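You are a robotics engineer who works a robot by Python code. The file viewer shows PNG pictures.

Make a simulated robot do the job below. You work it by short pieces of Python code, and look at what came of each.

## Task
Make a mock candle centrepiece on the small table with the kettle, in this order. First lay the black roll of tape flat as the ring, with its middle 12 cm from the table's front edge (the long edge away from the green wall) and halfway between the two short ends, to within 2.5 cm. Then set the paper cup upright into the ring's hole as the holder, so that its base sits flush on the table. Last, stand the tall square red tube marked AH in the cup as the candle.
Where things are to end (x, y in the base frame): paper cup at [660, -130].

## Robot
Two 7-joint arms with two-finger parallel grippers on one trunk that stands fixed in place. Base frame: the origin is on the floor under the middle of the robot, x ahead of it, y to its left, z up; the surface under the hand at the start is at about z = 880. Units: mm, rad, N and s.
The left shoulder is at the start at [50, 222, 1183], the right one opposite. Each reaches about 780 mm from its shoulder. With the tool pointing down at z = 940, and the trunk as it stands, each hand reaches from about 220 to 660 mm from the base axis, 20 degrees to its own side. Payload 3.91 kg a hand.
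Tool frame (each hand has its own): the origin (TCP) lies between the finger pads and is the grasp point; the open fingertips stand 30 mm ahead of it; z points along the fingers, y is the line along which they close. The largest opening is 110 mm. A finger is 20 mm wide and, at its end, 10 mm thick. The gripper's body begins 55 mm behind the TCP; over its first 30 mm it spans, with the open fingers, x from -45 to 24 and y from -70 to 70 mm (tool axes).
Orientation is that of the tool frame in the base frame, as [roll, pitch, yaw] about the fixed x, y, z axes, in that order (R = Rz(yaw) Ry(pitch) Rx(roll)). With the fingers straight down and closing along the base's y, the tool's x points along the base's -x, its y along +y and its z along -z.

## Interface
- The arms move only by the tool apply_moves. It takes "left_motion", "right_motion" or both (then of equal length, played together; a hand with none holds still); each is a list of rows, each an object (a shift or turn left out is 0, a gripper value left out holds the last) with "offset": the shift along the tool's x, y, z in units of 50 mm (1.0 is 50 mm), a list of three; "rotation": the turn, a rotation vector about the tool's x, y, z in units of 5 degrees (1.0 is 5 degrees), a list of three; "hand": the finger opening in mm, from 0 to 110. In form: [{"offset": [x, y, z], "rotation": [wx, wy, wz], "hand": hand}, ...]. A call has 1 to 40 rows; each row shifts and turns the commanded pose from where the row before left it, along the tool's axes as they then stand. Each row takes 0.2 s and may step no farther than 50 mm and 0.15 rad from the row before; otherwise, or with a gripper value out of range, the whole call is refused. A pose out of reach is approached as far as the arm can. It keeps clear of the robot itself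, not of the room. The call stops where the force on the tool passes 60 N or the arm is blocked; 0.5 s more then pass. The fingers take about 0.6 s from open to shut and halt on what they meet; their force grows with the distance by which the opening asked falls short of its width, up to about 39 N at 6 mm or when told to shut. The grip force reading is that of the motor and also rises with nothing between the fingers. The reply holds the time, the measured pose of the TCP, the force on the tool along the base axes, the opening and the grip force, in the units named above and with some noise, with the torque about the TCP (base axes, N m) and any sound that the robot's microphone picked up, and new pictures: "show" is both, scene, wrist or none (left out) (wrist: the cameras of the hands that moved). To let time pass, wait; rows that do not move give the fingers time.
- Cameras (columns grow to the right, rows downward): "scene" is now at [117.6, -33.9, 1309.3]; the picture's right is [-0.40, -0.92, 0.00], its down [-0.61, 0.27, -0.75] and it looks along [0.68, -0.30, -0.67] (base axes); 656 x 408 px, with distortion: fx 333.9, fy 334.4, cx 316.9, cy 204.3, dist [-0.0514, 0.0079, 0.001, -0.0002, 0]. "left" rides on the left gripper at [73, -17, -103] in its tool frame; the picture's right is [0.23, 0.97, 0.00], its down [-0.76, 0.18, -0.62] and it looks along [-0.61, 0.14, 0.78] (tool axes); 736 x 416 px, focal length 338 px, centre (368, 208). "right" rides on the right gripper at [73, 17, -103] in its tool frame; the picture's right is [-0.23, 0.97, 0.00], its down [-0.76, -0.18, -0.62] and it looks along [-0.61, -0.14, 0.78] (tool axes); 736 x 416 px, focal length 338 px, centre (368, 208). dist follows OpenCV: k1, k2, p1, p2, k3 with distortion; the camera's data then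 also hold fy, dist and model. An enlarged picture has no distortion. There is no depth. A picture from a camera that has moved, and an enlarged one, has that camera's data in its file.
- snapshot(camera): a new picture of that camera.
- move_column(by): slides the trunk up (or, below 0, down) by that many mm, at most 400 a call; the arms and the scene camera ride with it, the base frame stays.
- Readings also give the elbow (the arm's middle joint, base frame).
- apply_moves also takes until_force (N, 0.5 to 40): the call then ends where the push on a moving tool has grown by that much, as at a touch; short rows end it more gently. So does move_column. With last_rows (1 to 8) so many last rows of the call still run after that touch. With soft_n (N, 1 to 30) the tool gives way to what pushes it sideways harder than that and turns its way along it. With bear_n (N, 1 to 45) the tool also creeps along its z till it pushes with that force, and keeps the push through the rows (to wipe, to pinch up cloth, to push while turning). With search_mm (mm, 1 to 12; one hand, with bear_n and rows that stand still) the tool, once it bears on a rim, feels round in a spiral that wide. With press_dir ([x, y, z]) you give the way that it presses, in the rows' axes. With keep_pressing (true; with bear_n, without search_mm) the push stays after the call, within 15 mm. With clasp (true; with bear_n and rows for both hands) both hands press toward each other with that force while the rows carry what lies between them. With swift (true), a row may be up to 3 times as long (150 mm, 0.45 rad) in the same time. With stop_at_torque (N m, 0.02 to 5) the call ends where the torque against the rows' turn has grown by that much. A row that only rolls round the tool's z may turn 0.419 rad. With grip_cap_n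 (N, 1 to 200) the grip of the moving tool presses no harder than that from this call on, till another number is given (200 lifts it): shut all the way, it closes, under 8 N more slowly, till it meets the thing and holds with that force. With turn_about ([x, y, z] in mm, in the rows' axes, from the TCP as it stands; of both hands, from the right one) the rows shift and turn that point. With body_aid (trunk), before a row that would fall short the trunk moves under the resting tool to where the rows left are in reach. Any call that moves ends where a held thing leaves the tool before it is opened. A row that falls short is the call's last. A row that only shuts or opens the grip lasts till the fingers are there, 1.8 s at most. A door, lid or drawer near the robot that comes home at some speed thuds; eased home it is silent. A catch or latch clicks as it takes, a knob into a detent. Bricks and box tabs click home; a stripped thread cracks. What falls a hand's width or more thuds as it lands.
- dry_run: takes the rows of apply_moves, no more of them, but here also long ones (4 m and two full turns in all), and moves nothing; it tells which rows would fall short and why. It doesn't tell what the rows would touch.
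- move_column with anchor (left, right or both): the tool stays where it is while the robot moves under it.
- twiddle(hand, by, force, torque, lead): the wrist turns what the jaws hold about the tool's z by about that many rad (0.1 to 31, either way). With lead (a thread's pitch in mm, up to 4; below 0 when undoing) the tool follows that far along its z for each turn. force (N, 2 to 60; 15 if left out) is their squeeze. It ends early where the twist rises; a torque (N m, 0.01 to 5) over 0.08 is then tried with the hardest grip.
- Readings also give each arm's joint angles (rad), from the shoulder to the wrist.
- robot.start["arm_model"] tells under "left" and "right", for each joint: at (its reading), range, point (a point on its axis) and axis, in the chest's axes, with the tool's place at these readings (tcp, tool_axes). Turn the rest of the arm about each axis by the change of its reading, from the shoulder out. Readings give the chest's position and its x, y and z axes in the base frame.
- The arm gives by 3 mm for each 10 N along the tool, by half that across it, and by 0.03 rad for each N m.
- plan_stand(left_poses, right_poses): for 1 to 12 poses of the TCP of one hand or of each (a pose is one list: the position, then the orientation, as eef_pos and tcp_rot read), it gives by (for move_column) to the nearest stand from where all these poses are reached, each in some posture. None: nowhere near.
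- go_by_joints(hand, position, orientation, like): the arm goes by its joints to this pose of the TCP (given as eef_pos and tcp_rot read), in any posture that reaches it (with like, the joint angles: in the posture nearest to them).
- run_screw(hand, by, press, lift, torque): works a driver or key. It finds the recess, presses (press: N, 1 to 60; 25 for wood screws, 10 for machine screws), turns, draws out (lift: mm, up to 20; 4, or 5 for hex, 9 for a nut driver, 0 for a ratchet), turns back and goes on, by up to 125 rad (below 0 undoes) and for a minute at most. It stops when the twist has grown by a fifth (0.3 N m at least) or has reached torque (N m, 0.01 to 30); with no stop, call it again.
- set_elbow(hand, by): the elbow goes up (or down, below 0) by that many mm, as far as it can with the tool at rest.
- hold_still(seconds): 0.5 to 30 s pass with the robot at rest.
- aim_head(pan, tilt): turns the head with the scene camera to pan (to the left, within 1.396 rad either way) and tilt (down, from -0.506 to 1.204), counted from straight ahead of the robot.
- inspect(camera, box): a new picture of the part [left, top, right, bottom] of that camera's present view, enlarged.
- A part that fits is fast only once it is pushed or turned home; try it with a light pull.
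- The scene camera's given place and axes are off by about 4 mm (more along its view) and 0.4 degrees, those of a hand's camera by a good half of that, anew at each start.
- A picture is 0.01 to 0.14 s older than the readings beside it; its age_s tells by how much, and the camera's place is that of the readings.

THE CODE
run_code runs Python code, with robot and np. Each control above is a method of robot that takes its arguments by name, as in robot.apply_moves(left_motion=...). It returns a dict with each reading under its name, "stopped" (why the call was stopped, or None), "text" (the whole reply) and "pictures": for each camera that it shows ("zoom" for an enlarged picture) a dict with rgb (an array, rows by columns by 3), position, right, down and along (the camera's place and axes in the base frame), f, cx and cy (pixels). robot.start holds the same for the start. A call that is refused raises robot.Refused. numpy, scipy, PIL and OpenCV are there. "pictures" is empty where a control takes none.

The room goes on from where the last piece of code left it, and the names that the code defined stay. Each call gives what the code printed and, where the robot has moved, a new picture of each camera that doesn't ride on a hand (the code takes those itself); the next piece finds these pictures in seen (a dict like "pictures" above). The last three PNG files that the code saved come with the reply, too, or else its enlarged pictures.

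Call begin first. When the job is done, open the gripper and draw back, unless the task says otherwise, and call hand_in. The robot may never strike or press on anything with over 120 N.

Request:
begin()

```text
The code runs in /workdir/runs/start0.
time_s: 0.0
left_eef_pos: [403.3, 27.2, 1238.1]
left_tcp_rot: [-3.139, 0.0, -3.14]
left_wrist_force: [-0.9, -0.2, 0.4]
left_moment: [0.01, 0.0, 0.01]
left_width: 109.8
left_finger_force: 0.0
left_joint angles: [2.423, 0.227, -1.922, 1.414, -0.745, 1.616, -2.086]
left_elbow: [248.0, 270.7, 1398.6]
right_eef_pos: [393.5, -403.0, 1215.1]
right_tcp_rot: [-3.14, 0.0, -3.141]
right_wrist_force: [-0.2, -0.6, -0.2]
right_moment: [-0.01, -0.01, 0.0]
right_width: 110.0
right_finger_force: 0.2
right_joint angles: [-0.257, 2.206, 0.461, 1.546, 2.185, -1.703, 0.25]
right_elbow: [112.9, -456.8, 1357.8]
trunk travel left (down, up): [-425.0, 57.0]
chest position: [1.2, -0.4, 1183.3]
chest axes: [[1.0, 0.0002, 0.0], [-0.0002, 1.0, 0.0], [0.0, 0.0, 1.0]]
head pan, tilt: [-0.412, 0.73]
at 0 s; pictures: scene
```

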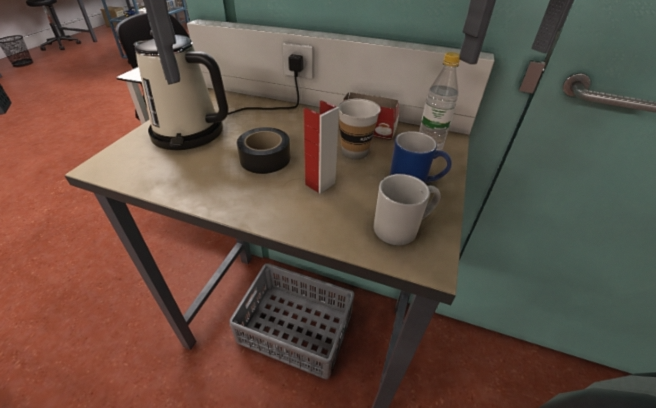

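```python
import json
from PIL import Image
print({k:(v if k not in('pictures',) else None) for k,v in robot.start.items() if k!='text'})
sc=robot.start['pictures']['scene']
print({k:v for k,v in sc.items() if k!='rgb'})
z=robot.inspect(camera='scene',box=[200,40,480,260])
Image.fromarray(z['pictures']['zoom']['rgb']).save('z.png')
print({k:v for k,v in z['pictures']['zoom'].items() if k!='rgb'}, z['pictures']['zoom']['rgb'].shape)
for c in ['left','right']:
    r=robot.snapshot(camera=c)
    Image.fromarray(r['pictures'][c]['rgb']).save(c+'.png')
    print({k:v for k,v in r['pictures'][c].items() if k!='rgb'})
```

```text
{'stopped': None, 'time_s': 0.0, 'left_eef_pos': [403.3, 27.2, 1238.1], 'left_tcp_rot': [-3.139, 0.0, -3.14], 'left_wrist_force': [-0.9, -0.2, 0.4], 'left_moment': [0.01, 0.0, 0.01], 'left_width': 109.8, 'left_finger_force': 0.0, 'left_joint angles': [2.423, 0.227, -1.922, 1.414, -0.745, 1.616, -2.086], 'left_elbow': [248.0, 270.7, 1398.6], 'right_eef_pos': [393.5, -403.0, 1215.1], 'right_tcp_rot': [-3.14, 0.0, -3.141], 'right_wrist_force': [-0.2, -0.6, -0.2], 'right_moment': [-0.01, -0.01, 0.0], 'right_width': 110.0, 'right_finger_force': 0.2, 'right_joint angles': [-0.257, 2.206, 0.461, 1.546, 2.185, -1.703, 0.25], 'right_elbow': [112.9, -456.8, 1357.8], 'trunk travel left (down, up)': [-425.0, 57.0], 'chest position': [1.2, -0.4, 1183.3], 'chest axes': [[1.0, 0.0002, 0.0], [-0.0002, 1.0, 0.0], [0.0, 0.0, 1.0]], 'head pan, tilt': [-0.412, 0.73], 'pictures': None, 'arm_model': {'left': {'at': [2.42217, 0.22707, -1.92178, 1.41389, -0.74526, 1.6167, -2.08532], 'range': [[-1.15192, 2.96706], [-0.40143, 2.56563], [-2.56563, 2.56563], [0.03491, 2.51327], [-2.86234, 2.86234], [-2.00713, 2.00713], [-3.00197, 3.00197]], 'point': [[50.0, 157.8, 0.0], [50.0, 222.2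, 0.0], [107.3, 242.3, 65.4], [249.0, 270.9, 216.8], [305.9, 198.2, 235.9], [402.5, 28.1, 245.3], [402.6, 28.0, 190.3]], 'axis': [[0.0, -1.0, 0.0], [-0.7522, 0.0, 0.6589], [-0.642, -0.2251, -0.7329], [0.6554, 0.3349, -0.6769], [-0.4933, 0.8685, -0.0479], [0.8695, 0.4939, 0.0005], [-0.0015, 0.0015, 1.0]], 'slides': [False, False, False, False, False, False, False], 'tcp': [402.8, 27.8, 55.3], 'tool_axes': [[-1.0, -0.0021, -0.0015], [-0.0021, 1.0, -0.0015], [0.0015, -0.0015, -1.0]]}, 'right': {'at': [-0.25726, 2.2061, 0.46007, 1.54671, 2.18463, -1.70257, 0.24871], 'range': [[-1.15192, 2.96706], [-0.40143, 2.56563], [-2.56563, 2.56563], [0.03491, 2.51327], [-2.86234, 2.86234], [-2.00713, 2.00713], [-3.00197, 3.00197]], 'point': [[50.0, -157.8, 0.0], [50.0, -222.2, 0.0], [63.5, -294.1, 51.2], [114.1, -456.5, 173.1], [205.2, -450.2, 196.7], [393.3, -402.4, 222.4], [393.3, -402.4, 167.4]], 'axis': [[0.0, -1.0, 0.0], [-0.9671, 0.0, 0.2544], [0.1509, -0.8049, 0.5739], [-0.246, 0.5317, 0.8104], [0.9608, 0.2441, 0.1315], [0.2463, -0.9692, 0.0], [0.0, 0.0, -1.0]], 'slides': [False, False, False, False, False, False, False], 'tcp': [393.3, -402.4, 32.4], 'tool_axes': [[-1.0, -0.0001, 0.0], [-0.0001, 1.0, 0.0], [0.0, 0.0, -1.0]]}}}
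{'position': array([ 117.6,  -33.9, 1309.3]), 'right': array([-0.4006, -0.9163,  0.    ]), 'down': array([-0.611 ,  0.2671, -0.7452]), 'along': array([ 0.6828, -0.2985, -0.6668]), 'f': 333.9, 'cx': 316.9, 'cy': 204.3, 'fy': 334.4, 'dist': array([-0.0514,  0.0079,  0.001 , -0.0002,  0.    ]), 'model': 'radial', 'age_s': 0.024}
{'position': array([ 117.6,  -33.9, 1309.3]), 'right': array([-0.4006, -0.9163,  0.    ]), 'down': array([-0.611 ,  0.2671, -0.7452]), 'along': array([ 0.6828, -0.2985, -0.6668]), 'f': 611.8, 'cx': 283.8, 'cy': 308.4, 'age_s': 0.024} (412, 656, 3)
{'position': array([ 328.2,    9.4, 1340.1]), 'right': array([-0.2293,  0.9733, -0.0017]), 'down': array([0.7603, 0.1802, 0.6241]), 'along': array([ 0.6077,  0.1418, -0.7814]), 'f': 337.6, 'cx': 368.0, 'cy': 208.0, 'age_s': 0.021}
{'position': array([ 319. , -385.2, 1318.5]), 'right': array([2.263e-01, 9.740e-01, 2.000e-04]), 'down': array([ 0.7615, -0.177 ,  0.6234]), 'along': array([ 0.6073, -0.141 , -0.7818]), 'f': 337.6, 'cx': 368.0, 'cy': 208.0, 'age_s': 0.03}
at 0 s; pictures: z.png, left.png, right.png
```

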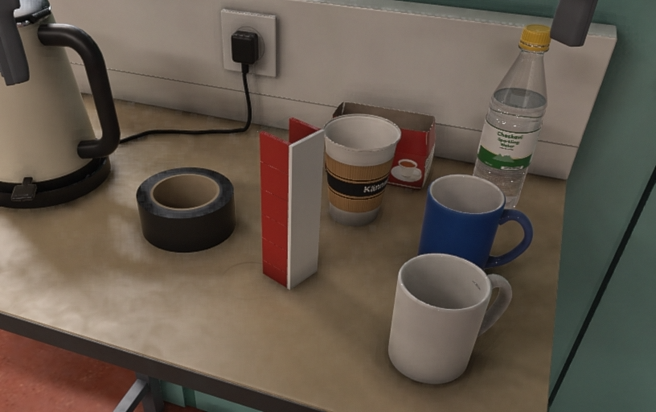

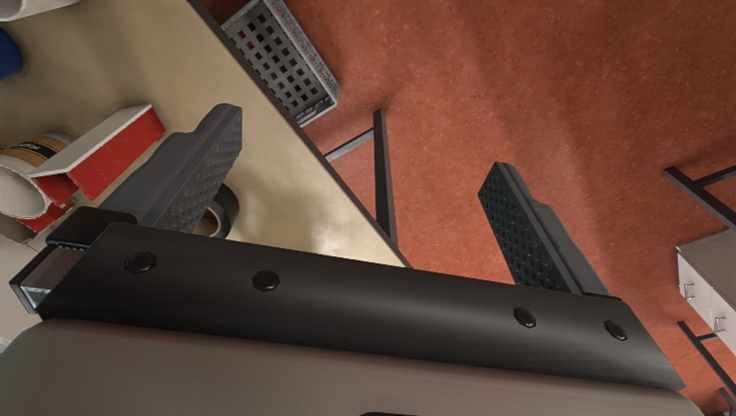

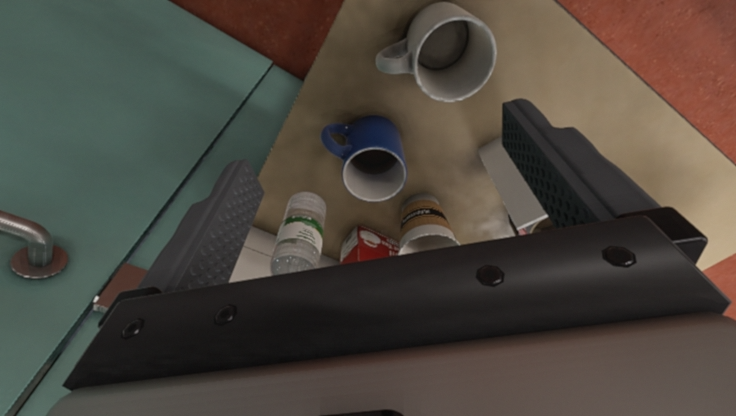

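```python
import cv2
from scipy.spatial.transform import Rotation as Rot
def ray(p,u,v):
    fy=p.get('fy',p['f'])
    if p.get('dist') is not None:
        K=np.array([[p['f'],0,p['cx']],[0,fy,p['cy']],[0,0,1.]])
        x,y=cv2.undistortPoints(np.array([[[u,v]]],float),K,np.array(p['dist'],float))[0,0]
    else:
        x=(u-p['cx'])/p['f']; y=(v-p['cy'])/fy
    d=np.array(p['along'])+x*np.array(p['right'])+y*np.array(p['down'])
    return np.array(p['position'],float),d/np.linalg.norm(d)
def onz(p,u,v,z):
    o,d=ray(p,u,v); return o+d*(z-o[2])/d[2]
def proj(p,P):
    P=np.atleast_2d(P)-np.array(p['position'])
    c=np.stack([P@np.array(p['right']),P@np.array(p['down']),P@np.array(p['along'])],1)
    x=c[:,0]/c[:,2];y=c[:,1]/c[:,2]
    if p.get('dist') is not None:
        k1,k2,p1,p2,k3=p['dist'];r2=x*x+y*y;g=1+k1*r2+k2*r2*r2+k3*r2**3
        x,y=x*g+2*p1*x*y+p2*(r2+2*x*x), y*g+p1*(r2+2*y*y)+2*p2*x*y
    return np.stack([p['cx']+p['f']*x,p['cy']+p.get('fy',p['f'])*y],1)
def tri(obs):
    A=np.zeros((3,3));b=np.zeros(3)
    for p,u,v in obs:
        o,d=ray(p,u,v);M=np.eye(3)-np.outer(d,d);A+=M;b+=M@o
    P=np.linalg.solve(A,b)
    return P,[round(float(np.linalg.norm(np.cross(P-ray(p,u,v)[0],ray(p,u,v)[1]))),1) for p,u,v in obs]
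np.set_printoptions(precision=1,suppress=True)
for n,(u,v) in dict(FL=(66,176),FR=(455,295),BR=(470,135),tape=(263,165),tube=(320,193),cup=(357,152),wmug=(396,235),bmug=(411,180)).items():
    print(n,onz(sc,u,v,880))
Z={}
for n,b in dict(a=[40,140,150,210],b=[400,250,510,320],c=[280,85,390,200]).items():
    z=robot.inspect(camera='scene',box=b); Z[n]=z['pictures']['zoom']
    Image.fromarray(Z[n]['rgb']).save(n+'.png')
```

```text
FL [864.2 241.9 880. ]
FR [ 288.8 -333.9  880. ]
BR [ 643.7 -690.9  880. ]
tape [ 725.3 -168.6  880. ]
tube [ 585.8 -245.4  880. ]
cup [ 687.8 -385.7  880. ]
wmug [ 427.8 -320.9  880. ]
bmug [ 548.1 -438.8  880. ]
at 0 s; pictures: a.png, b.png, c.png
```

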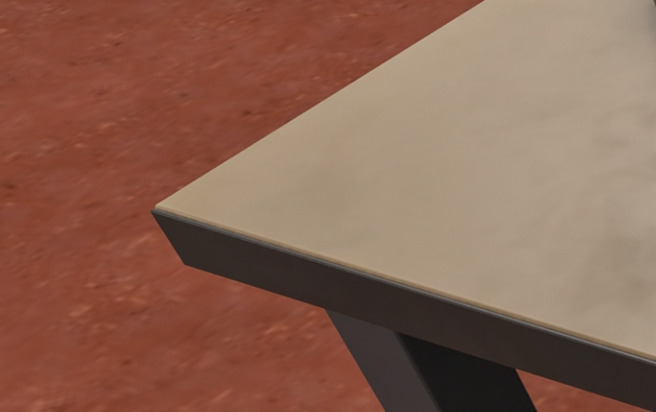

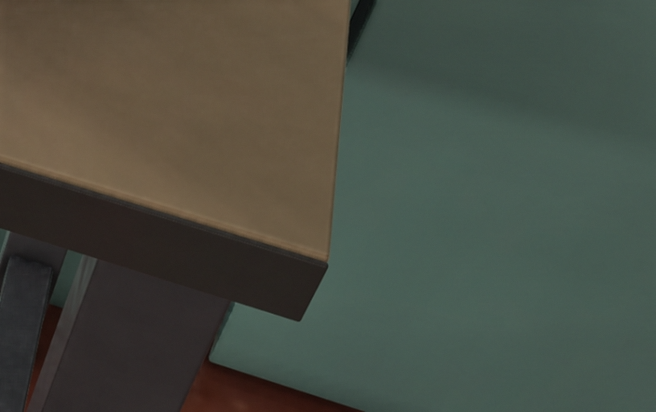

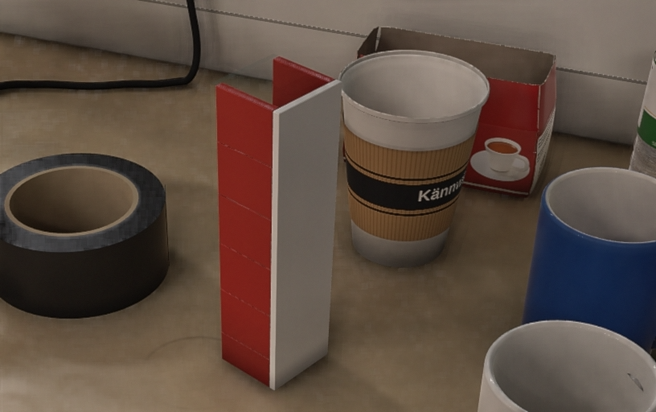

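```python
print(onz(Z['a'],155,206,880),onz(Z['b'],329,258,880))
for n,b in dict(t=[215,115,315,180],cu=[305,90,415,162],tu=[250,95,410,197]).items():
    z=robot.inspect(camera='scene',box=b); Z[n]=z['pictures']['zoom']
    im=Image.fromarray(Z[n]['rgb']); im.resize((im.width*2,im.height*2),Image.LANCZOS).save(n+'.png')
```

```text
[870.2 244.4 880. ] [ 289.  -335.8  880. ]
at 0 s; pictures: t.png, cu.png, tu.png
```

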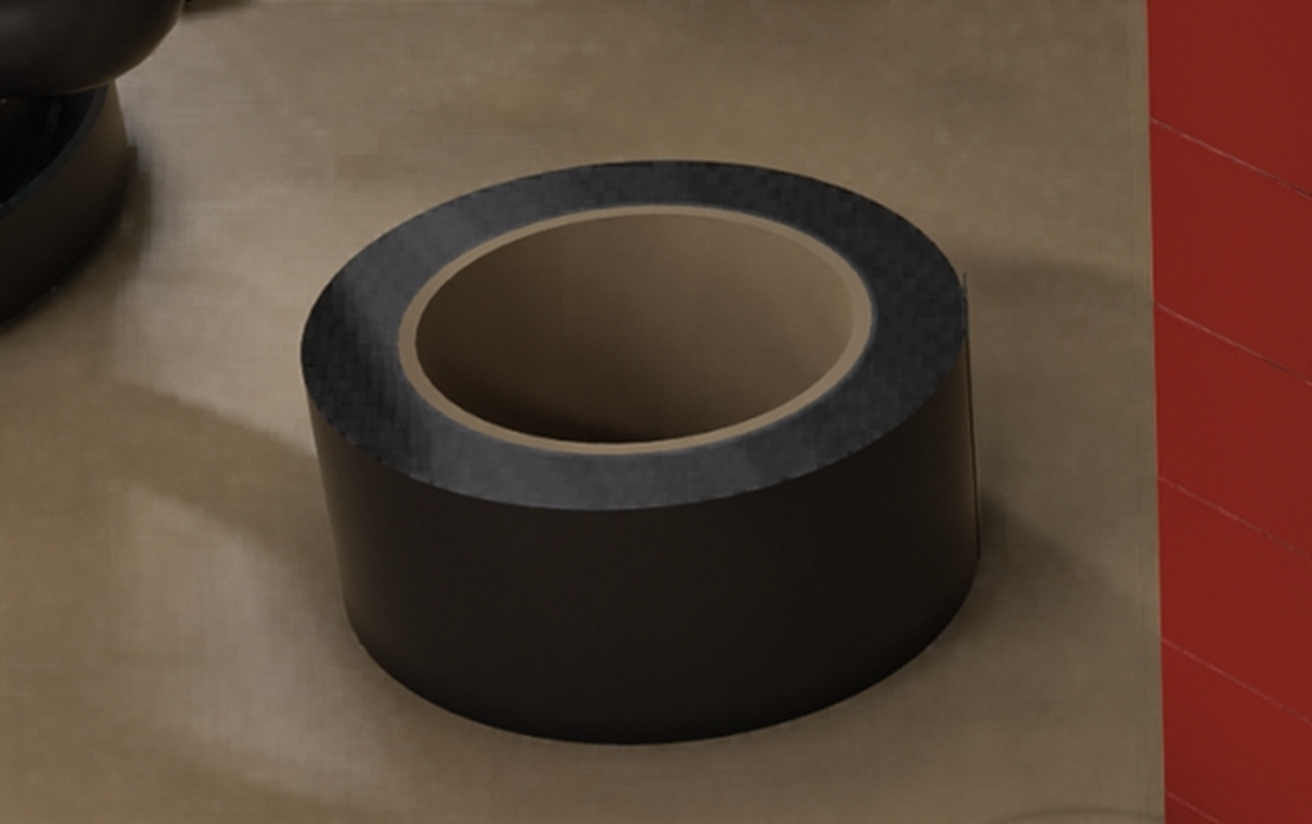

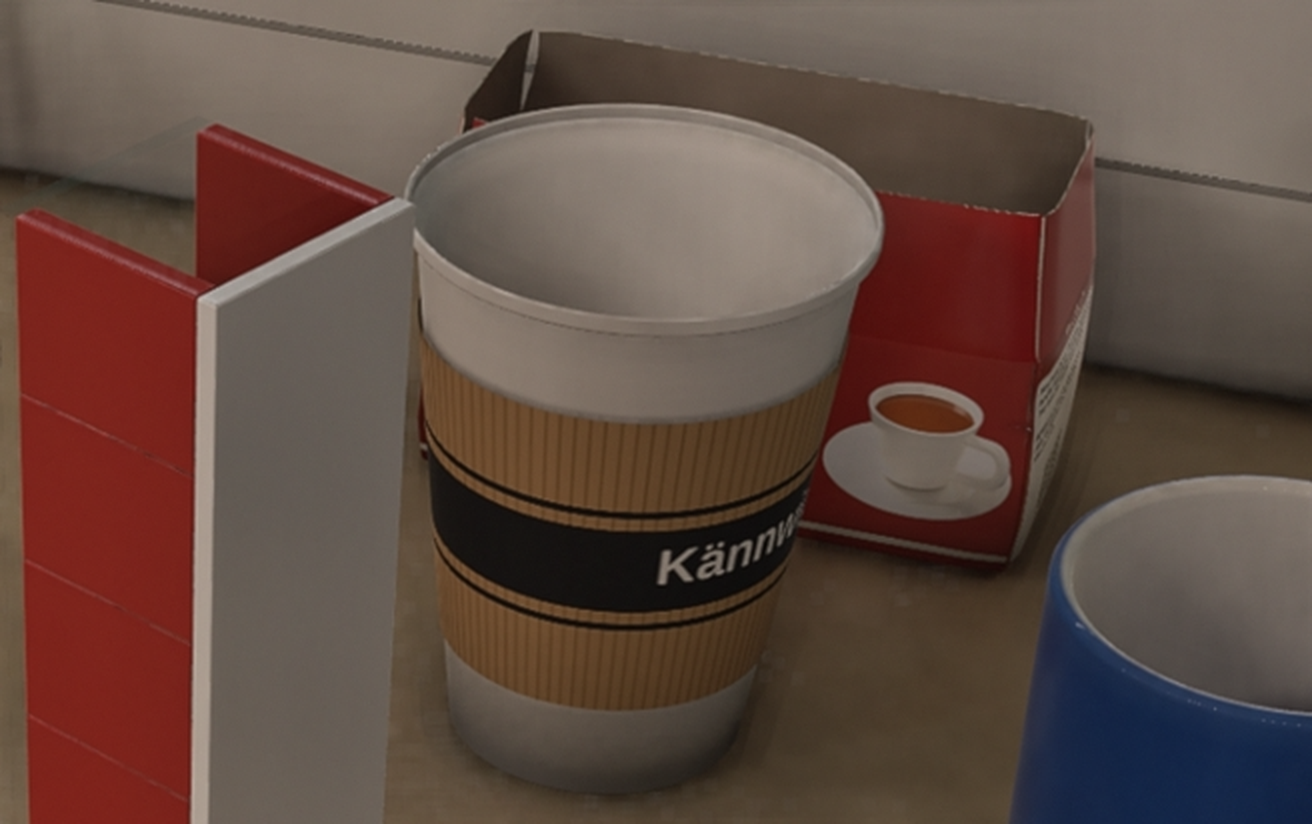

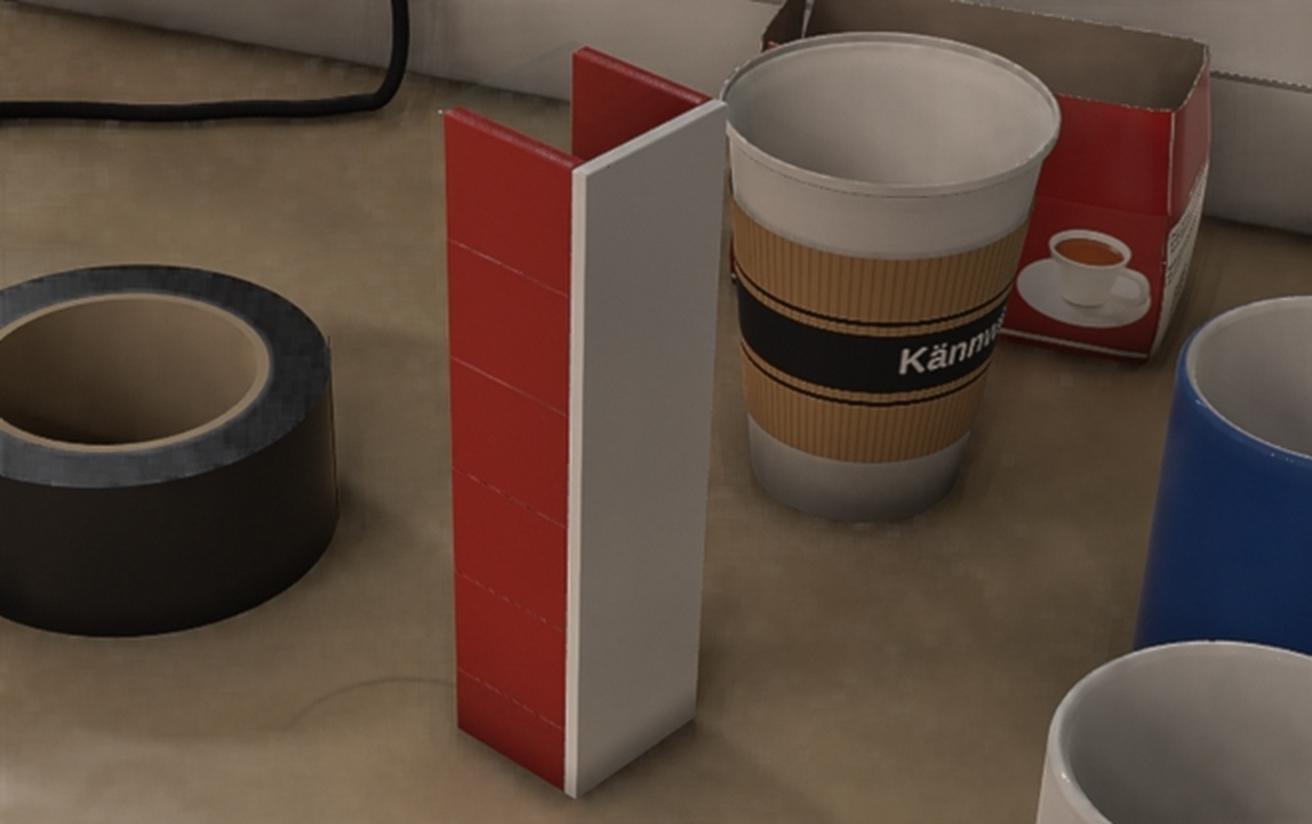

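```python
from scipy.optimize import least_squares
def circ(p,pts,z,s=2):
    P=np.array([onz(p,(u+.5)/s-.5,(v+.5)/s-.5,z)[:2] for u,v in pts])
    r=least_squares(lambda q:np.linalg.norm(P-q[:2],axis=1)-q[2],[*P.mean(0),30])
    return r.x,np.abs(r.fun).max().round(1)
to=[(301,350),(660,160),(966,318),(600,510),(430,209),(880,212),(400,476),(850,455)]
ti=[(416,340),(650,215),(853,315),(625,442),(500,245),(790,243),(480,415),(770,410)]
tb=[(630,744),(352,630),(978,570),(450,712),(850,698)]
print('bottom',circ(Z['t'],tb,880))
for z in (925,928,930,933): print(z,circ(Z['t'],to,z),circ(Z['t'],ti,z))
co=[(405,200),(630,103),(885,232),(660,333),(480,127),(800,143),(480,292),(820,304)]
cb=[(612,795),(450,720),(742,730),(520,778),(690,778)]
print('cup bottom',circ(Z['cu'],cb,880))
for z in (980,985,990,995,1000): print(z,circ(Z['cu'],co,z))
tub=[(457,727),(574,797),(695,718)]
tut=[(444,113),(582,175),(726,103),(583,46)]
B=[onz(Z['tu'],u/2,v/2,880) for u,v in tub];print(B,np.linalg.norm(B[0]-B[1]),np.linalg.norm(B[2]-B[1]))
for z in (1030,1040,1050,1060):
    T=[onz(Z['tu'],u/2,v/2,z) for u,v in tut];print(z,T,np.linalg.norm(T[0]-T[1]),np.linalg.norm(T[2]-T[1]))
```

```text
bottom (array([ 747.5, -180.8,   57.7]), np.float64(0.2))
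925 (array([ 752. , -181.3,   58.1]), np.float64(1.5)) (array([ 752.5, -181.8,   38. ]), np.float64(0.8))
928 (array([ 747. , -180.1,   57.6]), np.float64(1.4)) (array([ 747.5, -180.7,   37.7]), np.float64(0.8))
930 (array([ 743.7, -179.4,   57.3]), np.float64(1.4)) (array([ 744.2, -179.9,   37.5]), np.float64(0.7))
933 (array([ 738.8, -178.2,   56.9]), np.float64(1.4)) (array([ 739.3, -178.7,   37.2]), np.float64(0.7))
cup bottom (array([ 689.6, -381.4,   30.5]), np.float64(0.4))
980 (array([ 708. , -393.2,   47.7]), np.float64(2.0))
985 (array([ 699. , -387.7,   47. ]), np.float64(1.9))
990 (array([ 690. , -382.2,   46.3]), np.float64(1.9))
995 (array([ 681.1, -376.8,   45.5]), np.float64(1.9))
1000 (array([ 672.1, -371.3,   44.8]), np.float64(1.9))
[array([ 621.4, -228.1,  880. ]), array([ 583.7, -244.3,  880. ]), array([ 600.2, -286. ,  880. ])] 41.083906811176064 44.811299845545534
1030 [array([ 657.8, -243.4, 1030. ]), array([ 617.1, -260.1, 1030. ]), array([ 636.2, -305.5, 1030. ]), array([ 677.5, -287.5, 1030. ])] 44.01908474732605 49.22373301897469
1040 [array([ 638.4, -235.9, 1040. ]), array([ 599.2, -252. , 1040. ]), array([ 617.7, -295.8, 1040. ]), array([ 657.5, -278.4, 1040. ])] 42.443034452040465 47.46133656287099
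1050 [array([ 619.1, -228.4, 1050. ]), array([ 581.3, -243.9, 1050. ]), array([ 599.1, -286. , 1050. ]), array([ 637.4, -269.3, 1050. ])] 40.86698415675488 45.698940106767374
1060 [array([ 599.8, -220.9, 1060. ]), array([ 563.4, -235.8, 1060. ]), array([ 580.5, -276.3, 1060. ]), array([ 617.4, -260.2, 1060. ])] 39.29093386146929 43.936543650663715
at 0 s; pictures: none, as the robot has not moved
```

```python
AM=robot.start['arm_model']
def fk(h,q,chest=np.array([1.2,-.4,1183.3])):
    m=AM[h];R=np.eye(3);t=np.zeros(3);pts=[]
    for i in range(7):
        a=np.array(m['axis'][i]);a=a/np.linalg.norm(a);p=np.array(m['point'][i])
        pts.append(R@p+t+chest)
        Ri=Rot.from_rotvec(a*(q[i]-m['at'][i])).as_matrix()
        t=t+R@(p-Ri@p);R=R@Ri
    return R@np.array(m['tcp'])+t+chest, R@np.array(m['tool_axes']).T, np.array(pts)
def Rt(head,tilt,top=True):
    h=np.radians(head);t=np.radians(tilt)
    z=np.array([np.sin(t)*np.cos(h),np.sin(t)*np.sin(h),-np.cos(t)])
    x=np.array([np.cos(t)*np.cos(h),np.cos(t)*np.sin(h),np.sin(t)])*(1 if top else -1)
    return np.stack([x,np.cross(z,x),z],1)
def rpy(R): return Rot.from_matrix(R).as_euler('xyz').tolist()
def ik(h,P,R,q0,chest=np.array([1.2,-.4,1183.3])):
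    rg=np.array(AM[h]['range'])
    def f(q):
        p,r,_=fk(h,q,chest)
        return np.r_[p-P,200*Rot.from_matrix(r@R.T).as_rotvec(),0.5*(q-q0)]
    s=least_squares(f,np.clip(q0,rg[:,0]+.03,rg[:,1]-.03),bounds=(rg[:,0]+.02,rg[:,1]-.02))
    return s.x,np.linalg.norm(s.fun[:6])
np.set_printoptions(precision=2,suppress=True)
qf=np.array([-0.257,2.206,0.461,1.546,2.185-np.pi,1.703,0.25])
print(fk('right',qf)[:2])
for name,P,hd in [('tape',[742,-133,920],0),('tape-10',[750,-133,920],-10),('tape15',[730,-135,920],15),('tgt',[655,-82,920],0),('cup',[682,-381,972],-5),('cuptgt',[652,-130,1040],8),('tube',[610,-257,1030],23),('tubetgt',[660,-130,1160],8)]:
    for tl in (30,40,45,50,60):
        q,e=ik('right',np.array(P,float),Rt(hd,tl),qf)
        print(name,tl,q,round(e,1),fk('right',q)[2][3])
for n,(u,v,z) in dict(kettle=(187,132,890),handle=(222,100,950),bottle=(433,143,880),cap=(452,59,1090),wm=(403,188,975),bm=(416,142,975),box=(395,138,880),wallR=(470,135,880),wallL=(235,95,880)).items(): print(n,onz(sc,u,v,z))
```

```text
(array([ 394.58, -402.73, 1216.21]), array([[ 1., -0.,  0.],
       [-0., -1.,  0.],
       [ 0., -0., -1.]]))
tape 30 [-1.13  2.55  0.71  1.51 -1.69  0.38  1.04] 168.9 [ 287.21 -378.93 1277.26]
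tape 40 [-1.13  2.55  0.69  1.54 -2.01  0.34  1.32] 162.9 [ 287.16 -379.2  1276.94]
tape 45 [-1.13  2.55  0.68  1.55 -2.2   0.33  1.49] 161.2 [ 287.13 -379.34 1276.77]
tape 50 [-1.13  2.55  0.66  1.57  0.75 -0.33 -1.48] 160.4 [ 287.1  -379.49 1276.6 ]
tape 60 [-1.13  2.55  0.64  1.6   0.4  -0.36 -1.16] 161.5 [ 287.03 -379.82 1276.23]
tape-10 30 [-1.13  2.55  0.72  1.51 -1.75  0.43  1.23] 179.4 [ 287.23 -378.78 1277.45]
tape-10 40 [-1.13  2.55  0.7   1.54 -2.04  0.4   1.48] 174.9 [ 287.2  -378.99 1277.19]
tape-10 45 [-1.13  2.55  0.69  1.56 -2.2   0.4   1.61] 173.8 [ 287.18 -379.11 1277.05]
tape-10 50 [-1.13  2.55  0.68  1.57 -2.35  0.41  1.73] 173.5 [ 287.15 -379.24 1276.89]
tape-10 60 [-1.13  2.55  0.66  1.6  -2.63  0.44  1.97] 175.4 [ 287.09 -379.52 1276.57]
tape15 30 [-1.13  2.55  0.69  1.5  -1.52  0.32  0.67] 154.5 [ 287.16 -379.19 1276.95]
tape15 40 [-1.13  2.55  0.66  1.53 -1.86  0.24  0.99] 147.0 [ 287.09 -379.54 1276.55]
tape15 45 [-1.13  2.55  0.65  1.54 -2.11  0.21  1.24] 144.7 [ 287.05 -379.72 1276.34]
tape15 50 [-1.13  2.55  0.63  1.55 -2.42  0.2   1.53] 143.3 [ 287.   -379.92 1276.13]
tape15 60 [-1.13  2.55  0.6   1.58  0.14 -0.23 -1.04] 143.7 [ 286.9  -380.32 1275.7 ]
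tgt 30 [-1.13  2.55  0.77  1.69 -1.87  0.47  1.28] 138.5 [ 287.31 -378.22 1278.17]
tgt 40 [-1.13  2.55  0.74  1.73 -2.18  0.46  1.54] 134.5 [ 287.28 -378.5  1277.8 ]
tgt 45 [-1.13  2.55  0.73  1.75 -2.33  0.46  1.67] 133.9 [ 287.25 -378.66 1277.6 ]
tgt 50 [-1.13  2.55  0.71  1.76 -2.49  0.47  1.8 ] 134.2 [ 287.23 -378.83 1277.38]
tgt 60 [-1.13  2.55  0.69  1.8   0.37 -0.52 -1.11] 137.6 [ 287.16 -379.21 1276.93]
cup 30 [-1.13  2.55  0.44  1.12 -0.94  0.46  0.3 ] 37.8 [ 286.15 -382.68 1273.55]
cup 40 [-1.13  2.55  0.39  1.18 -1.16  0.28  0.53] 25.8 [ 285.89 -383.33 1273.04]
cup 45 [-1.13  2.55  0.37  1.21 -1.47  0.19  0.84] 21.9 [ 285.74 -383.71 1272.76]
cup 50 [-1.13  2.55  0.34  1.25 -2.12  0.15  1.5 ] 19.9 [ 285.56 -384.12 1272.48]
cup 60 [-1.13  2.55  0.29  1.33 -0.04 -0.27 -0.57] 21.7 [ 285.19 -384.97 1271.93]
cuptgt 30 [-1.13  2.55  0.97  1.52 -1.59  0.71  0.82] 62.9 [ 287.33 -375.99 1281.7 ]
cuptgt 40 [-1.13  2.55  0.94  1.57 -1.83  0.62  1.04] 50.9 [ 287.37 -376.31 1281.11]
cuptgt 45 [-1.13  2.55  0.92  1.6  -1.99  0.58  1.18] 46.4 [ 287.38 -376.52 1280.74]
cuptgt 50 [-1.13  2.55  0.89  1.63 -2.17  0.56  1.34] 43.2 [ 287.39 -376.77 1280.32]
cuptgt 60 [-1.13  2.55  0.84  1.68 -2.56  0.55  1.7 ] 41.0 [ 287.39 -377.36 1279.39]
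tube 30 [-1.05  2.48  0.72  1.38 -1.07  0.67  0.06] 0.0 [ 269.84 -393.97 1291.91]
tube 40 [-1.02  2.41  0.67  1.51 -1.22  0.44  0.18] 0.0 [ 255.39 -411.83 1290.37]
tube 45 [-1.    2.39  0.62  1.56 -1.33  0.31  0.28] 0.0 [ 250.17 -417.17 1290.63]
tube 50 [-0.9   2.51  0.37  1.61 -1.12  0.04  0.21] 0.0 [ 254.58 -393.1  1319.45]
tube 60 [-0.93  2.48  0.33  1.67 -0.81 -0.22 -0.14] 0.0 [ 253.2  -400.56 1311.73]
tubetgt 30 [-1.13  2.55  1.28  1.38 -1.54  1.    0.67] 57.6 [ 286.31 -373.81 1287.34]
tubetgt 40 [-1.13  2.55  1.26  1.44 -1.69  0.9   0.78] 40.4 [ 286.44 -373.94 1286.86]
tubetgt 45 [-1.13  2.55  1.24  1.46 -1.78  0.86  0.86] 32.8 [ 286.52 -374.03 1286.54]
tubetgt 50 [-1.13  2.55  1.22  1.49 -1.89  0.81  0.95] 26.0 [ 286.62 -374.15 1286.15]
tubetgt 60 [-1.13  2.55  1.16  1.56 -2.16  0.74  1.2 ] 15.4 [ 286.84 -374.48 1285.13]
kettle [928.06 -31.19 890.  ]
handle [ 941.26 -133.5   950.  ]
bottle [ 649.53 -577.1   880.  ]
cap [ 631.38 -551.87 1090.  ]
wm [ 440.63 -324.96  975.  ]
bm [ 547.6  -428.81  975.  ]
box [ 706.17 -503.84  880.  ]
wallR [ 643.72 -690.9   880.  ]
wallL [1120.89 -196.97  880.  ]
at 0 s; pictures: none, as the robot has not moved
```

```python
rng=np.random.default_rng(0)
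def ikm(h,P,R,n=12,chest=np.array([1.2,-.4,1183.3])):
    rg=np.array(AM[h]['range']);out=[]
    for i in range(n):
        q0=rng.uniform(rg[:,0],rg[:,1]);q,e=ik(h,P,R,q0,chest)
        if e<30:q,e=ik(h,P,R,q,chest)
        out.append((e,q))
    out.sort(key=lambda a:a[0]);return out
q0=np.array([1.3,0.2,0,0.6,0,0.5,0])
for name,P,hd in [('tape',[742,-133,920],0),('cup',[682,-381,972],-5),('tubetgt',[660,-130,1160],8)]:
    o=ikm('right',np.array(P,float),Rt(hd,45),8)
    for e,q in o[:6]: print(name,round(e,1),q,fk('right',q)[2][3])
print(robot.plan_stand(right_poses=[[742,-133,920]+rpy(Rt(0,45))])['text'])
print(robot.plan_stand(right_poses=[[742,-133,920]+rpy(Rt(0,55))])['text'])
```

```text
tape 0.0 [ 1.15 -0.01 -0.66  0.48 -2.84  0.81  0.42] [ 329.6  -206.94 1077.37]
tape 0.0 [ 1.15 -0.01 -0.66  0.48 -2.84  0.81  0.42] [ 329.6  -206.94 1077.37]
tape 0.0 [ 1.54 -0.02 -2.55  0.48 -1.2   0.44  0.71] [ 347.83 -204.3  1157.9 ]
tape 5.0 [ 1.5  -0.27  2.55  0.38 -2.64 -0.41 -2.98] [ 339.19 -154.27 1146.43]
tape 5.0 [ 1.5  -0.27  2.55  0.38 -2.64 -0.41 -2.98] [ 339.19 -154.27 1146.43]
tape 161.2 [-1.13  2.55  0.68  1.55 -2.2   0.33  1.49] [ 287.13 -379.34 1276.77]
cup 0.0 [ 1.6   0.79 -1.92  1.07 -1.84  0.58  0.63] [ 274.51 -420.34 1182.66]
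cup 0.0 [ 1.05 -0.1   0.82  1.07  2.8   1.16 -0.61] [ 316.6  -207.15 1048.05]
cup 0.0 [ 1.51 -0.23  1.75  1.07  2.21  0.87 -1.07] [ 344.49 -172.55 1162.22]
cup 0.0 [ 1.42  0.81 -1.57  1.07 -2.    0.71  0.55] [ 268.13 -424.49 1149.32]
cup 0.0 [ 0.95  0.61 -0.55  1.07 -2.48  1.04  0.22] [ 265.   -384.26 1052.44]
cup 52.5 [ 1.47  0.27  2.06  0.05  1.36  0.85 -0.36] [ 330.9  -319.11 1145.62]
tubetgt 0.0 [ 1.19 -0.38  0.28  1.28  2.78  1.62 -0.24] [ 317.04 -116.95 1098.81]
tubetgt 0.0 [ 1.28  0.2  -0.58  1.28  0.51 -1.57 -2.77] [ 337.33 -272.3  1115.25]
tubetgt 0.0 [ 1.19 -0.38  0.28  1.28  2.78  1.62 -0.24] [ 317.04 -116.95 1098.81]
tubetgt 0.0 [ 2.31  0.21 -2.55  1.28 -1.1   0.56  0.71] [ 278.44 -274.93 1369.29]
tubetgt 32.8 [-1.13  2.55  1.24  1.46  1.36 -0.86 -2.28] [ 286.52 -374.03 1286.54]
tubetgt 38.7 [ 2.22 -0.38  2.55  1.   -2.01 -0.85  2.53] [ 284.85 -122.2  1339.17]
by: None
by: -100.0
at 0 s; pictures: scene
```

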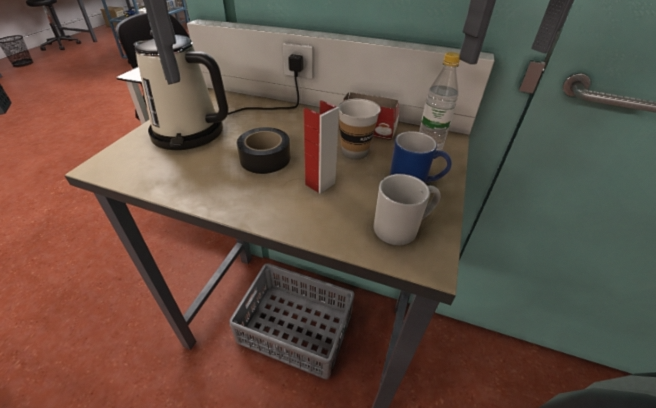

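```python
for j4 in (0.04,0.2,0.3,0.48,0.7,1.0):
    q=np.array([1.5,0,-2,j4,0,0,0]);pts=fk('right',q)[2];print(j4,np.linalg.norm(pts[5]-pts[1]))
C=np.array([747.5,-180.7])
for hd in (0,10,20,30):
  for tl in (45,50,55,60):
    h=np.radians(hd);P=np.r_[C+48*np.array([-np.sin(h),np.cos(h)]),922]
    R=Rt(hd,tl);W=P-190*R[:,2]
    print(hd,tl,P,round(np.linalg.norm(W-[51,-222.6,1183])),round(np.linalg.norm((W-[51,-222.6,1183])[:2])),robot.plan_stand(right_poses=[P.tolist()+rpy(R)])['text'])
```

```text
0.04 586.2320671935577
0.2 586.6237705966582
0.3 584.9627481595962
0.48 578.2945447517963
0.7 563.7979089829391
1.0 533.0981494003312
0 45 [ 747.5 -132.7  922. ] 583 569 by: None
0 50 [ 747.5 -132.7  922. ] 575 558 by: None
0 55 [ 747.5 -132.7  922. ] 569 548 by: -100.0
0 60 [ 747.5 -132.7  922. ] 564 539 by: -100.0
10 45 [ 739.16 -133.43  922.  ] 574 560 by: None
10 50 [ 739.16 -133.43  922.  ] 566 549 by: -100.0
10 55 [ 739.16 -133.43  922.  ] 560 538 by: -100.0
10 60 [ 739.16 -133.43  922.  ] 555 530 by: -100.0
20 45 [ 731.08 -135.59  922.  ] 570 555 by: -100.0
20 50 [ 731.08 -135.59  922.  ] 562 545 by: -100.0
20 55 [ 731.08 -135.59  922.  ] 556 535 by: -100.0
20 60 [ 731.08 -135.59  922.  ] 552 526 by: -100.0
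30 45 [ 723.5  -139.13  922.  ] 571 556 by: None
30 50 [ 723.5  -139.13  922.  ] 564 547 by: -100.0
30 55 [ 723.5  -139.13  922.  ] 559 538 by: -100.0
30 60 [ 723.5  -139.13  922.  ] 555 530 by: -100.0
at 0 s; pictures: scene
```

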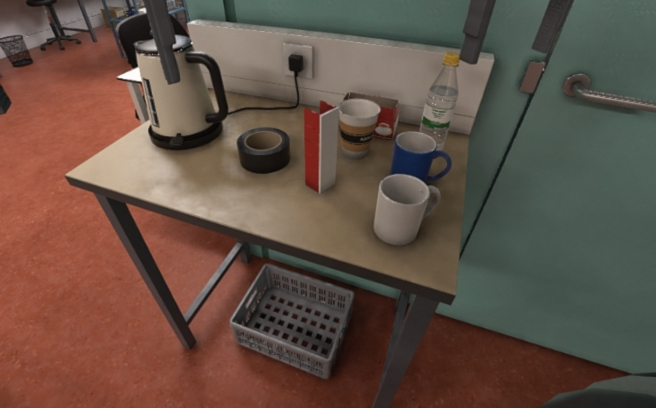

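```python
S={'last':robot.start}
def upd(r):
    if 'right_eef_pos' in r: S['last']=r
    return r
def pose(h):
    r=S['last'];return np.array(r[h+'_eef_pos'],float),Rot.from_euler('xyz',r[h+'_tcp_rot']).as_matrix()
def rows_to(P0,R0,P1,R1,step=30,ang=0.1,hand=None):
    rv=Rot.from_matrix(R0.T@R1).as_rotvec()
    n=int(max(1,np.ceil(np.linalg.norm(P1-P0)/step),np.ceil(np.linalg.norm(rv)/ang)))
    rows=[];R=R0
    for i in range(n):
        d=R.T@(P1-P0)/n
        row={'offset':(d/50).tolist(),'rotation':(np.degrees(rv/n)/5).tolist()}
        if hand is not None: row['hand']=hand
        rows.append(row);R=R@Rot.from_rotvec(rv/n).as_matrix()
    return rows
def plan(h,wps,step=30,ang=0.1,hand=None):
    P,R=pose(h);rows=[]
    for P1,R1 in wps:
        P1=np.array(P1,float);R1=R if R1 is None else R1
        rows+=rows_to(P,R,P1,R1,step,ang,hand);P,R=P1,R1
    return rows
def rep(r,h):
    P,R=pose(h);z=R[:,2]
    print(h,'stop:',r.get('stopped'),'P',P,'head %.1f tilt %.1f ylev %.1f'%(np.degrees(np.arctan2(z[1],z[0])),np.degrees(np.arccos(-z[2])),np.degrees(np.arcsin(R[2,1]))),'F',r[h+'_wrist_force'],'M',r[h+'_moment'],'w',r[h+'_width'],'gf',r[h+'_finger_force'],'elbow',r[h+'_elbow'],'q',r[h+'_joint angles'],'chest',r['chest position'][2])
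def go(h,wps,step=30,ang=0.1,hand=None,still=0,**kw):
    rows=plan(h,wps,step,ang,hand)+[{}]*still
    r=upd(robot.apply_moves(**{h+'_motion':rows},**kw));rep(r,h);return r
def dry(h,wps,step=30,ang=0.1):
    print(robot.dry_run(**{h+'_motion':plan(h,wps,step,ang)})['text'])
def snap(c,name=None,box=None,s=1):
    p=(robot.inspect(camera=c,box=box)['pictures']['zoom'] if box else robot.snapshot(camera=c)['pictures'][c])
    im=Image.fromarray(p['rgb'])
    if s!=1: im=im.resize((int(im.width*s),int(im.height*s)),Image.LANCZOS)
    im.save((name or c)+'.png');return p
wp=[([480,170,1160],Rt(-58,35,False))]
dry('left',wp)
```

```text
left hand would fall short: row 11, 12 (row 11: joint 7 at its end (1 is at the shoulder); short by 11.0 mm and 0.07 rad; another posture of the arm reaches the last pose; with body_aid the robot looks for a place from which the rows are in reach)
at 0 s; pictures: scene
```

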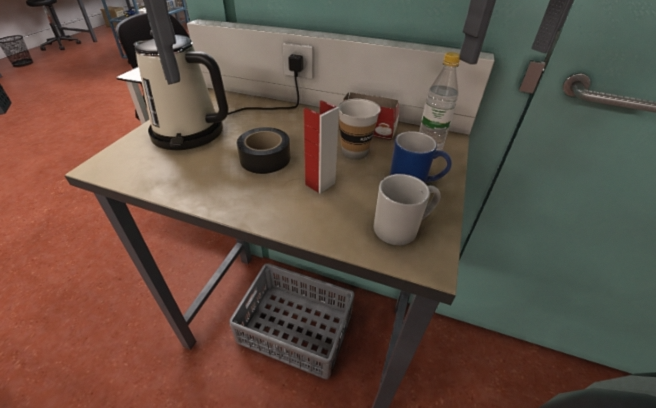

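```python
ql=np.array(S['last']['left_joint angles'])
for P,R in [([570,130,1170],Rt(-70,35,False)),([570,130,1130],Rt(-65,80,True))]:
    print(ik('left',np.array(P,float),R,ql))
    for e,q in ikm('left',np.array(P,float),R,8)[:6]: print(round(e,1),q,fk('left',q)[2][3])
```

```text
(array([ 1.77,  0.72, -1.41,  1.68, -1.57,  1.19, -2.98]), np.float64(92.09604937407519))
0.0 [ 1.28  0.21 -0.27  1.22 -2.11  1.99  2.53] [ 336.95  277.5  1118.34]
0.0 [ 1.69  0.6  -1.27  1.22 -1.28  1.43  2.59] [ 304.97  374.38 1219.28]
0.0 [ 2.35 -0.34  2.55  1.22  1.27  1.43  1.41] [ 265.72  132.07 1370.13]
0.0 [-1.09  2.55  1.23  1.22 -0.8   1.17  2.43] [ 282.57  373.23 1295.17]
0.0 [-1.09  2.55  1.23  1.22 -0.8   1.17  2.43] [ 282.57  373.23 1295.17]
79.9 [-0.7   2.55  0.44  1.56 -2.84 -0.69 -1.54] [ 226.3   381.74 1364.23]
(array([ 1.75,  0.91, -1.9 ,  1.55,  0.08,  0.52, -1.63]), np.float64(0.003237737874909651))
0.0 [ 0.91 -0.27  0.59  1.55  0.8  -1.87  2.12] [ 289.51  152.28 1017.91]
0.0 [ 0.96  0.75 -0.69  1.55  2.   -0.83  2.3 ] [ 245.14  415.56 1065.75]
0.0 [ 1.29  0.91 -1.23  1.55  2.48 -0.6   2.04] [ 243.14  444.97 1135.04]
0.0 [ 1.27  0.9  -1.2   1.55  2.45 -0.61  2.06] [ 243.11  444.01 1130.66]
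0.0 [ 1.86  0.88 -2.07  1.55  0.29  0.53 -1.78] [ 248.5   440.01 1232.61]
0.0 [ 2.09  0.75 -2.44  1.55 -2.37 -0.64  1.03] [ 255.07  415.87 1282.02]
at 0 s; pictures: none, as the robot has not moved
```

```python
R=Rt(-68,72,True);P=[570,150,1200]
q,e=ik('left',np.array(P,float),R,np.array([1.75,0.91,-1.9,1.55,0.08,0.52,-1.63]));print(q,e)
r=upd(robot.go_by_joints(hand='left',position=P,orientation=rpy(R),like=q.tolist()));rep(r,'left')
L1=snap('left',s=1.5)
```

```text
[ 2.06  0.86 -2.08  1.44 -0.07  0.73 -1.32] 0.0012947269953699173
left stop: None P [ 570.1  150.5 1200. ] head -67.9 tilt 72.1 ylev 0.1 F [-0.6, 0.0, 0.2] M [0.0, -0.03, 0.01] w 109.8 gf 0.2 elbow [241.0, 438.9, 1259.9] q [1.995, 0.874, -1.97, 1.429, -0.169, 0.731, -1.248] chest 1183.7
at 2 s; pictures: scene, left.png
```

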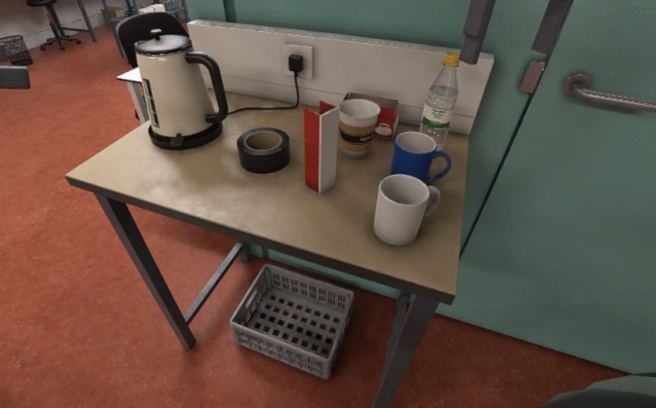

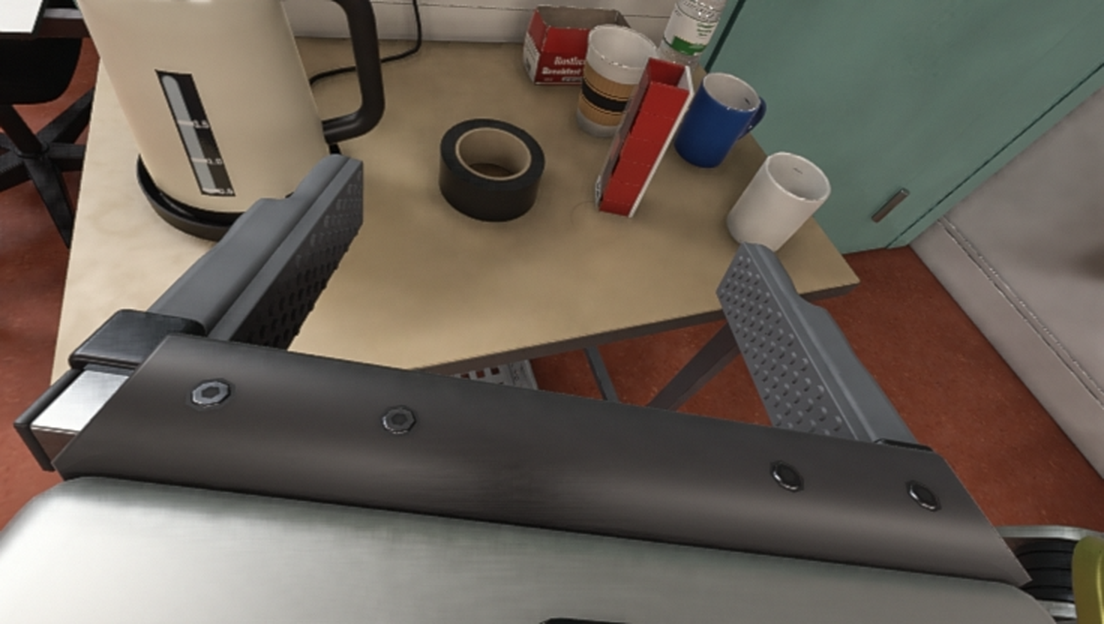

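```python
La=snap('left','la',[350,5,550,155],s=2)
Lb=snap('left','lb',[275,70,385,155],s=2)
Lc=snap('left','lc',[510,150,610,220],s=1)
print(La['rgb'].shape)
```

```text
(416, 736, 3)
at 2 s; pictures: la.png, lb.png, lc.png
```

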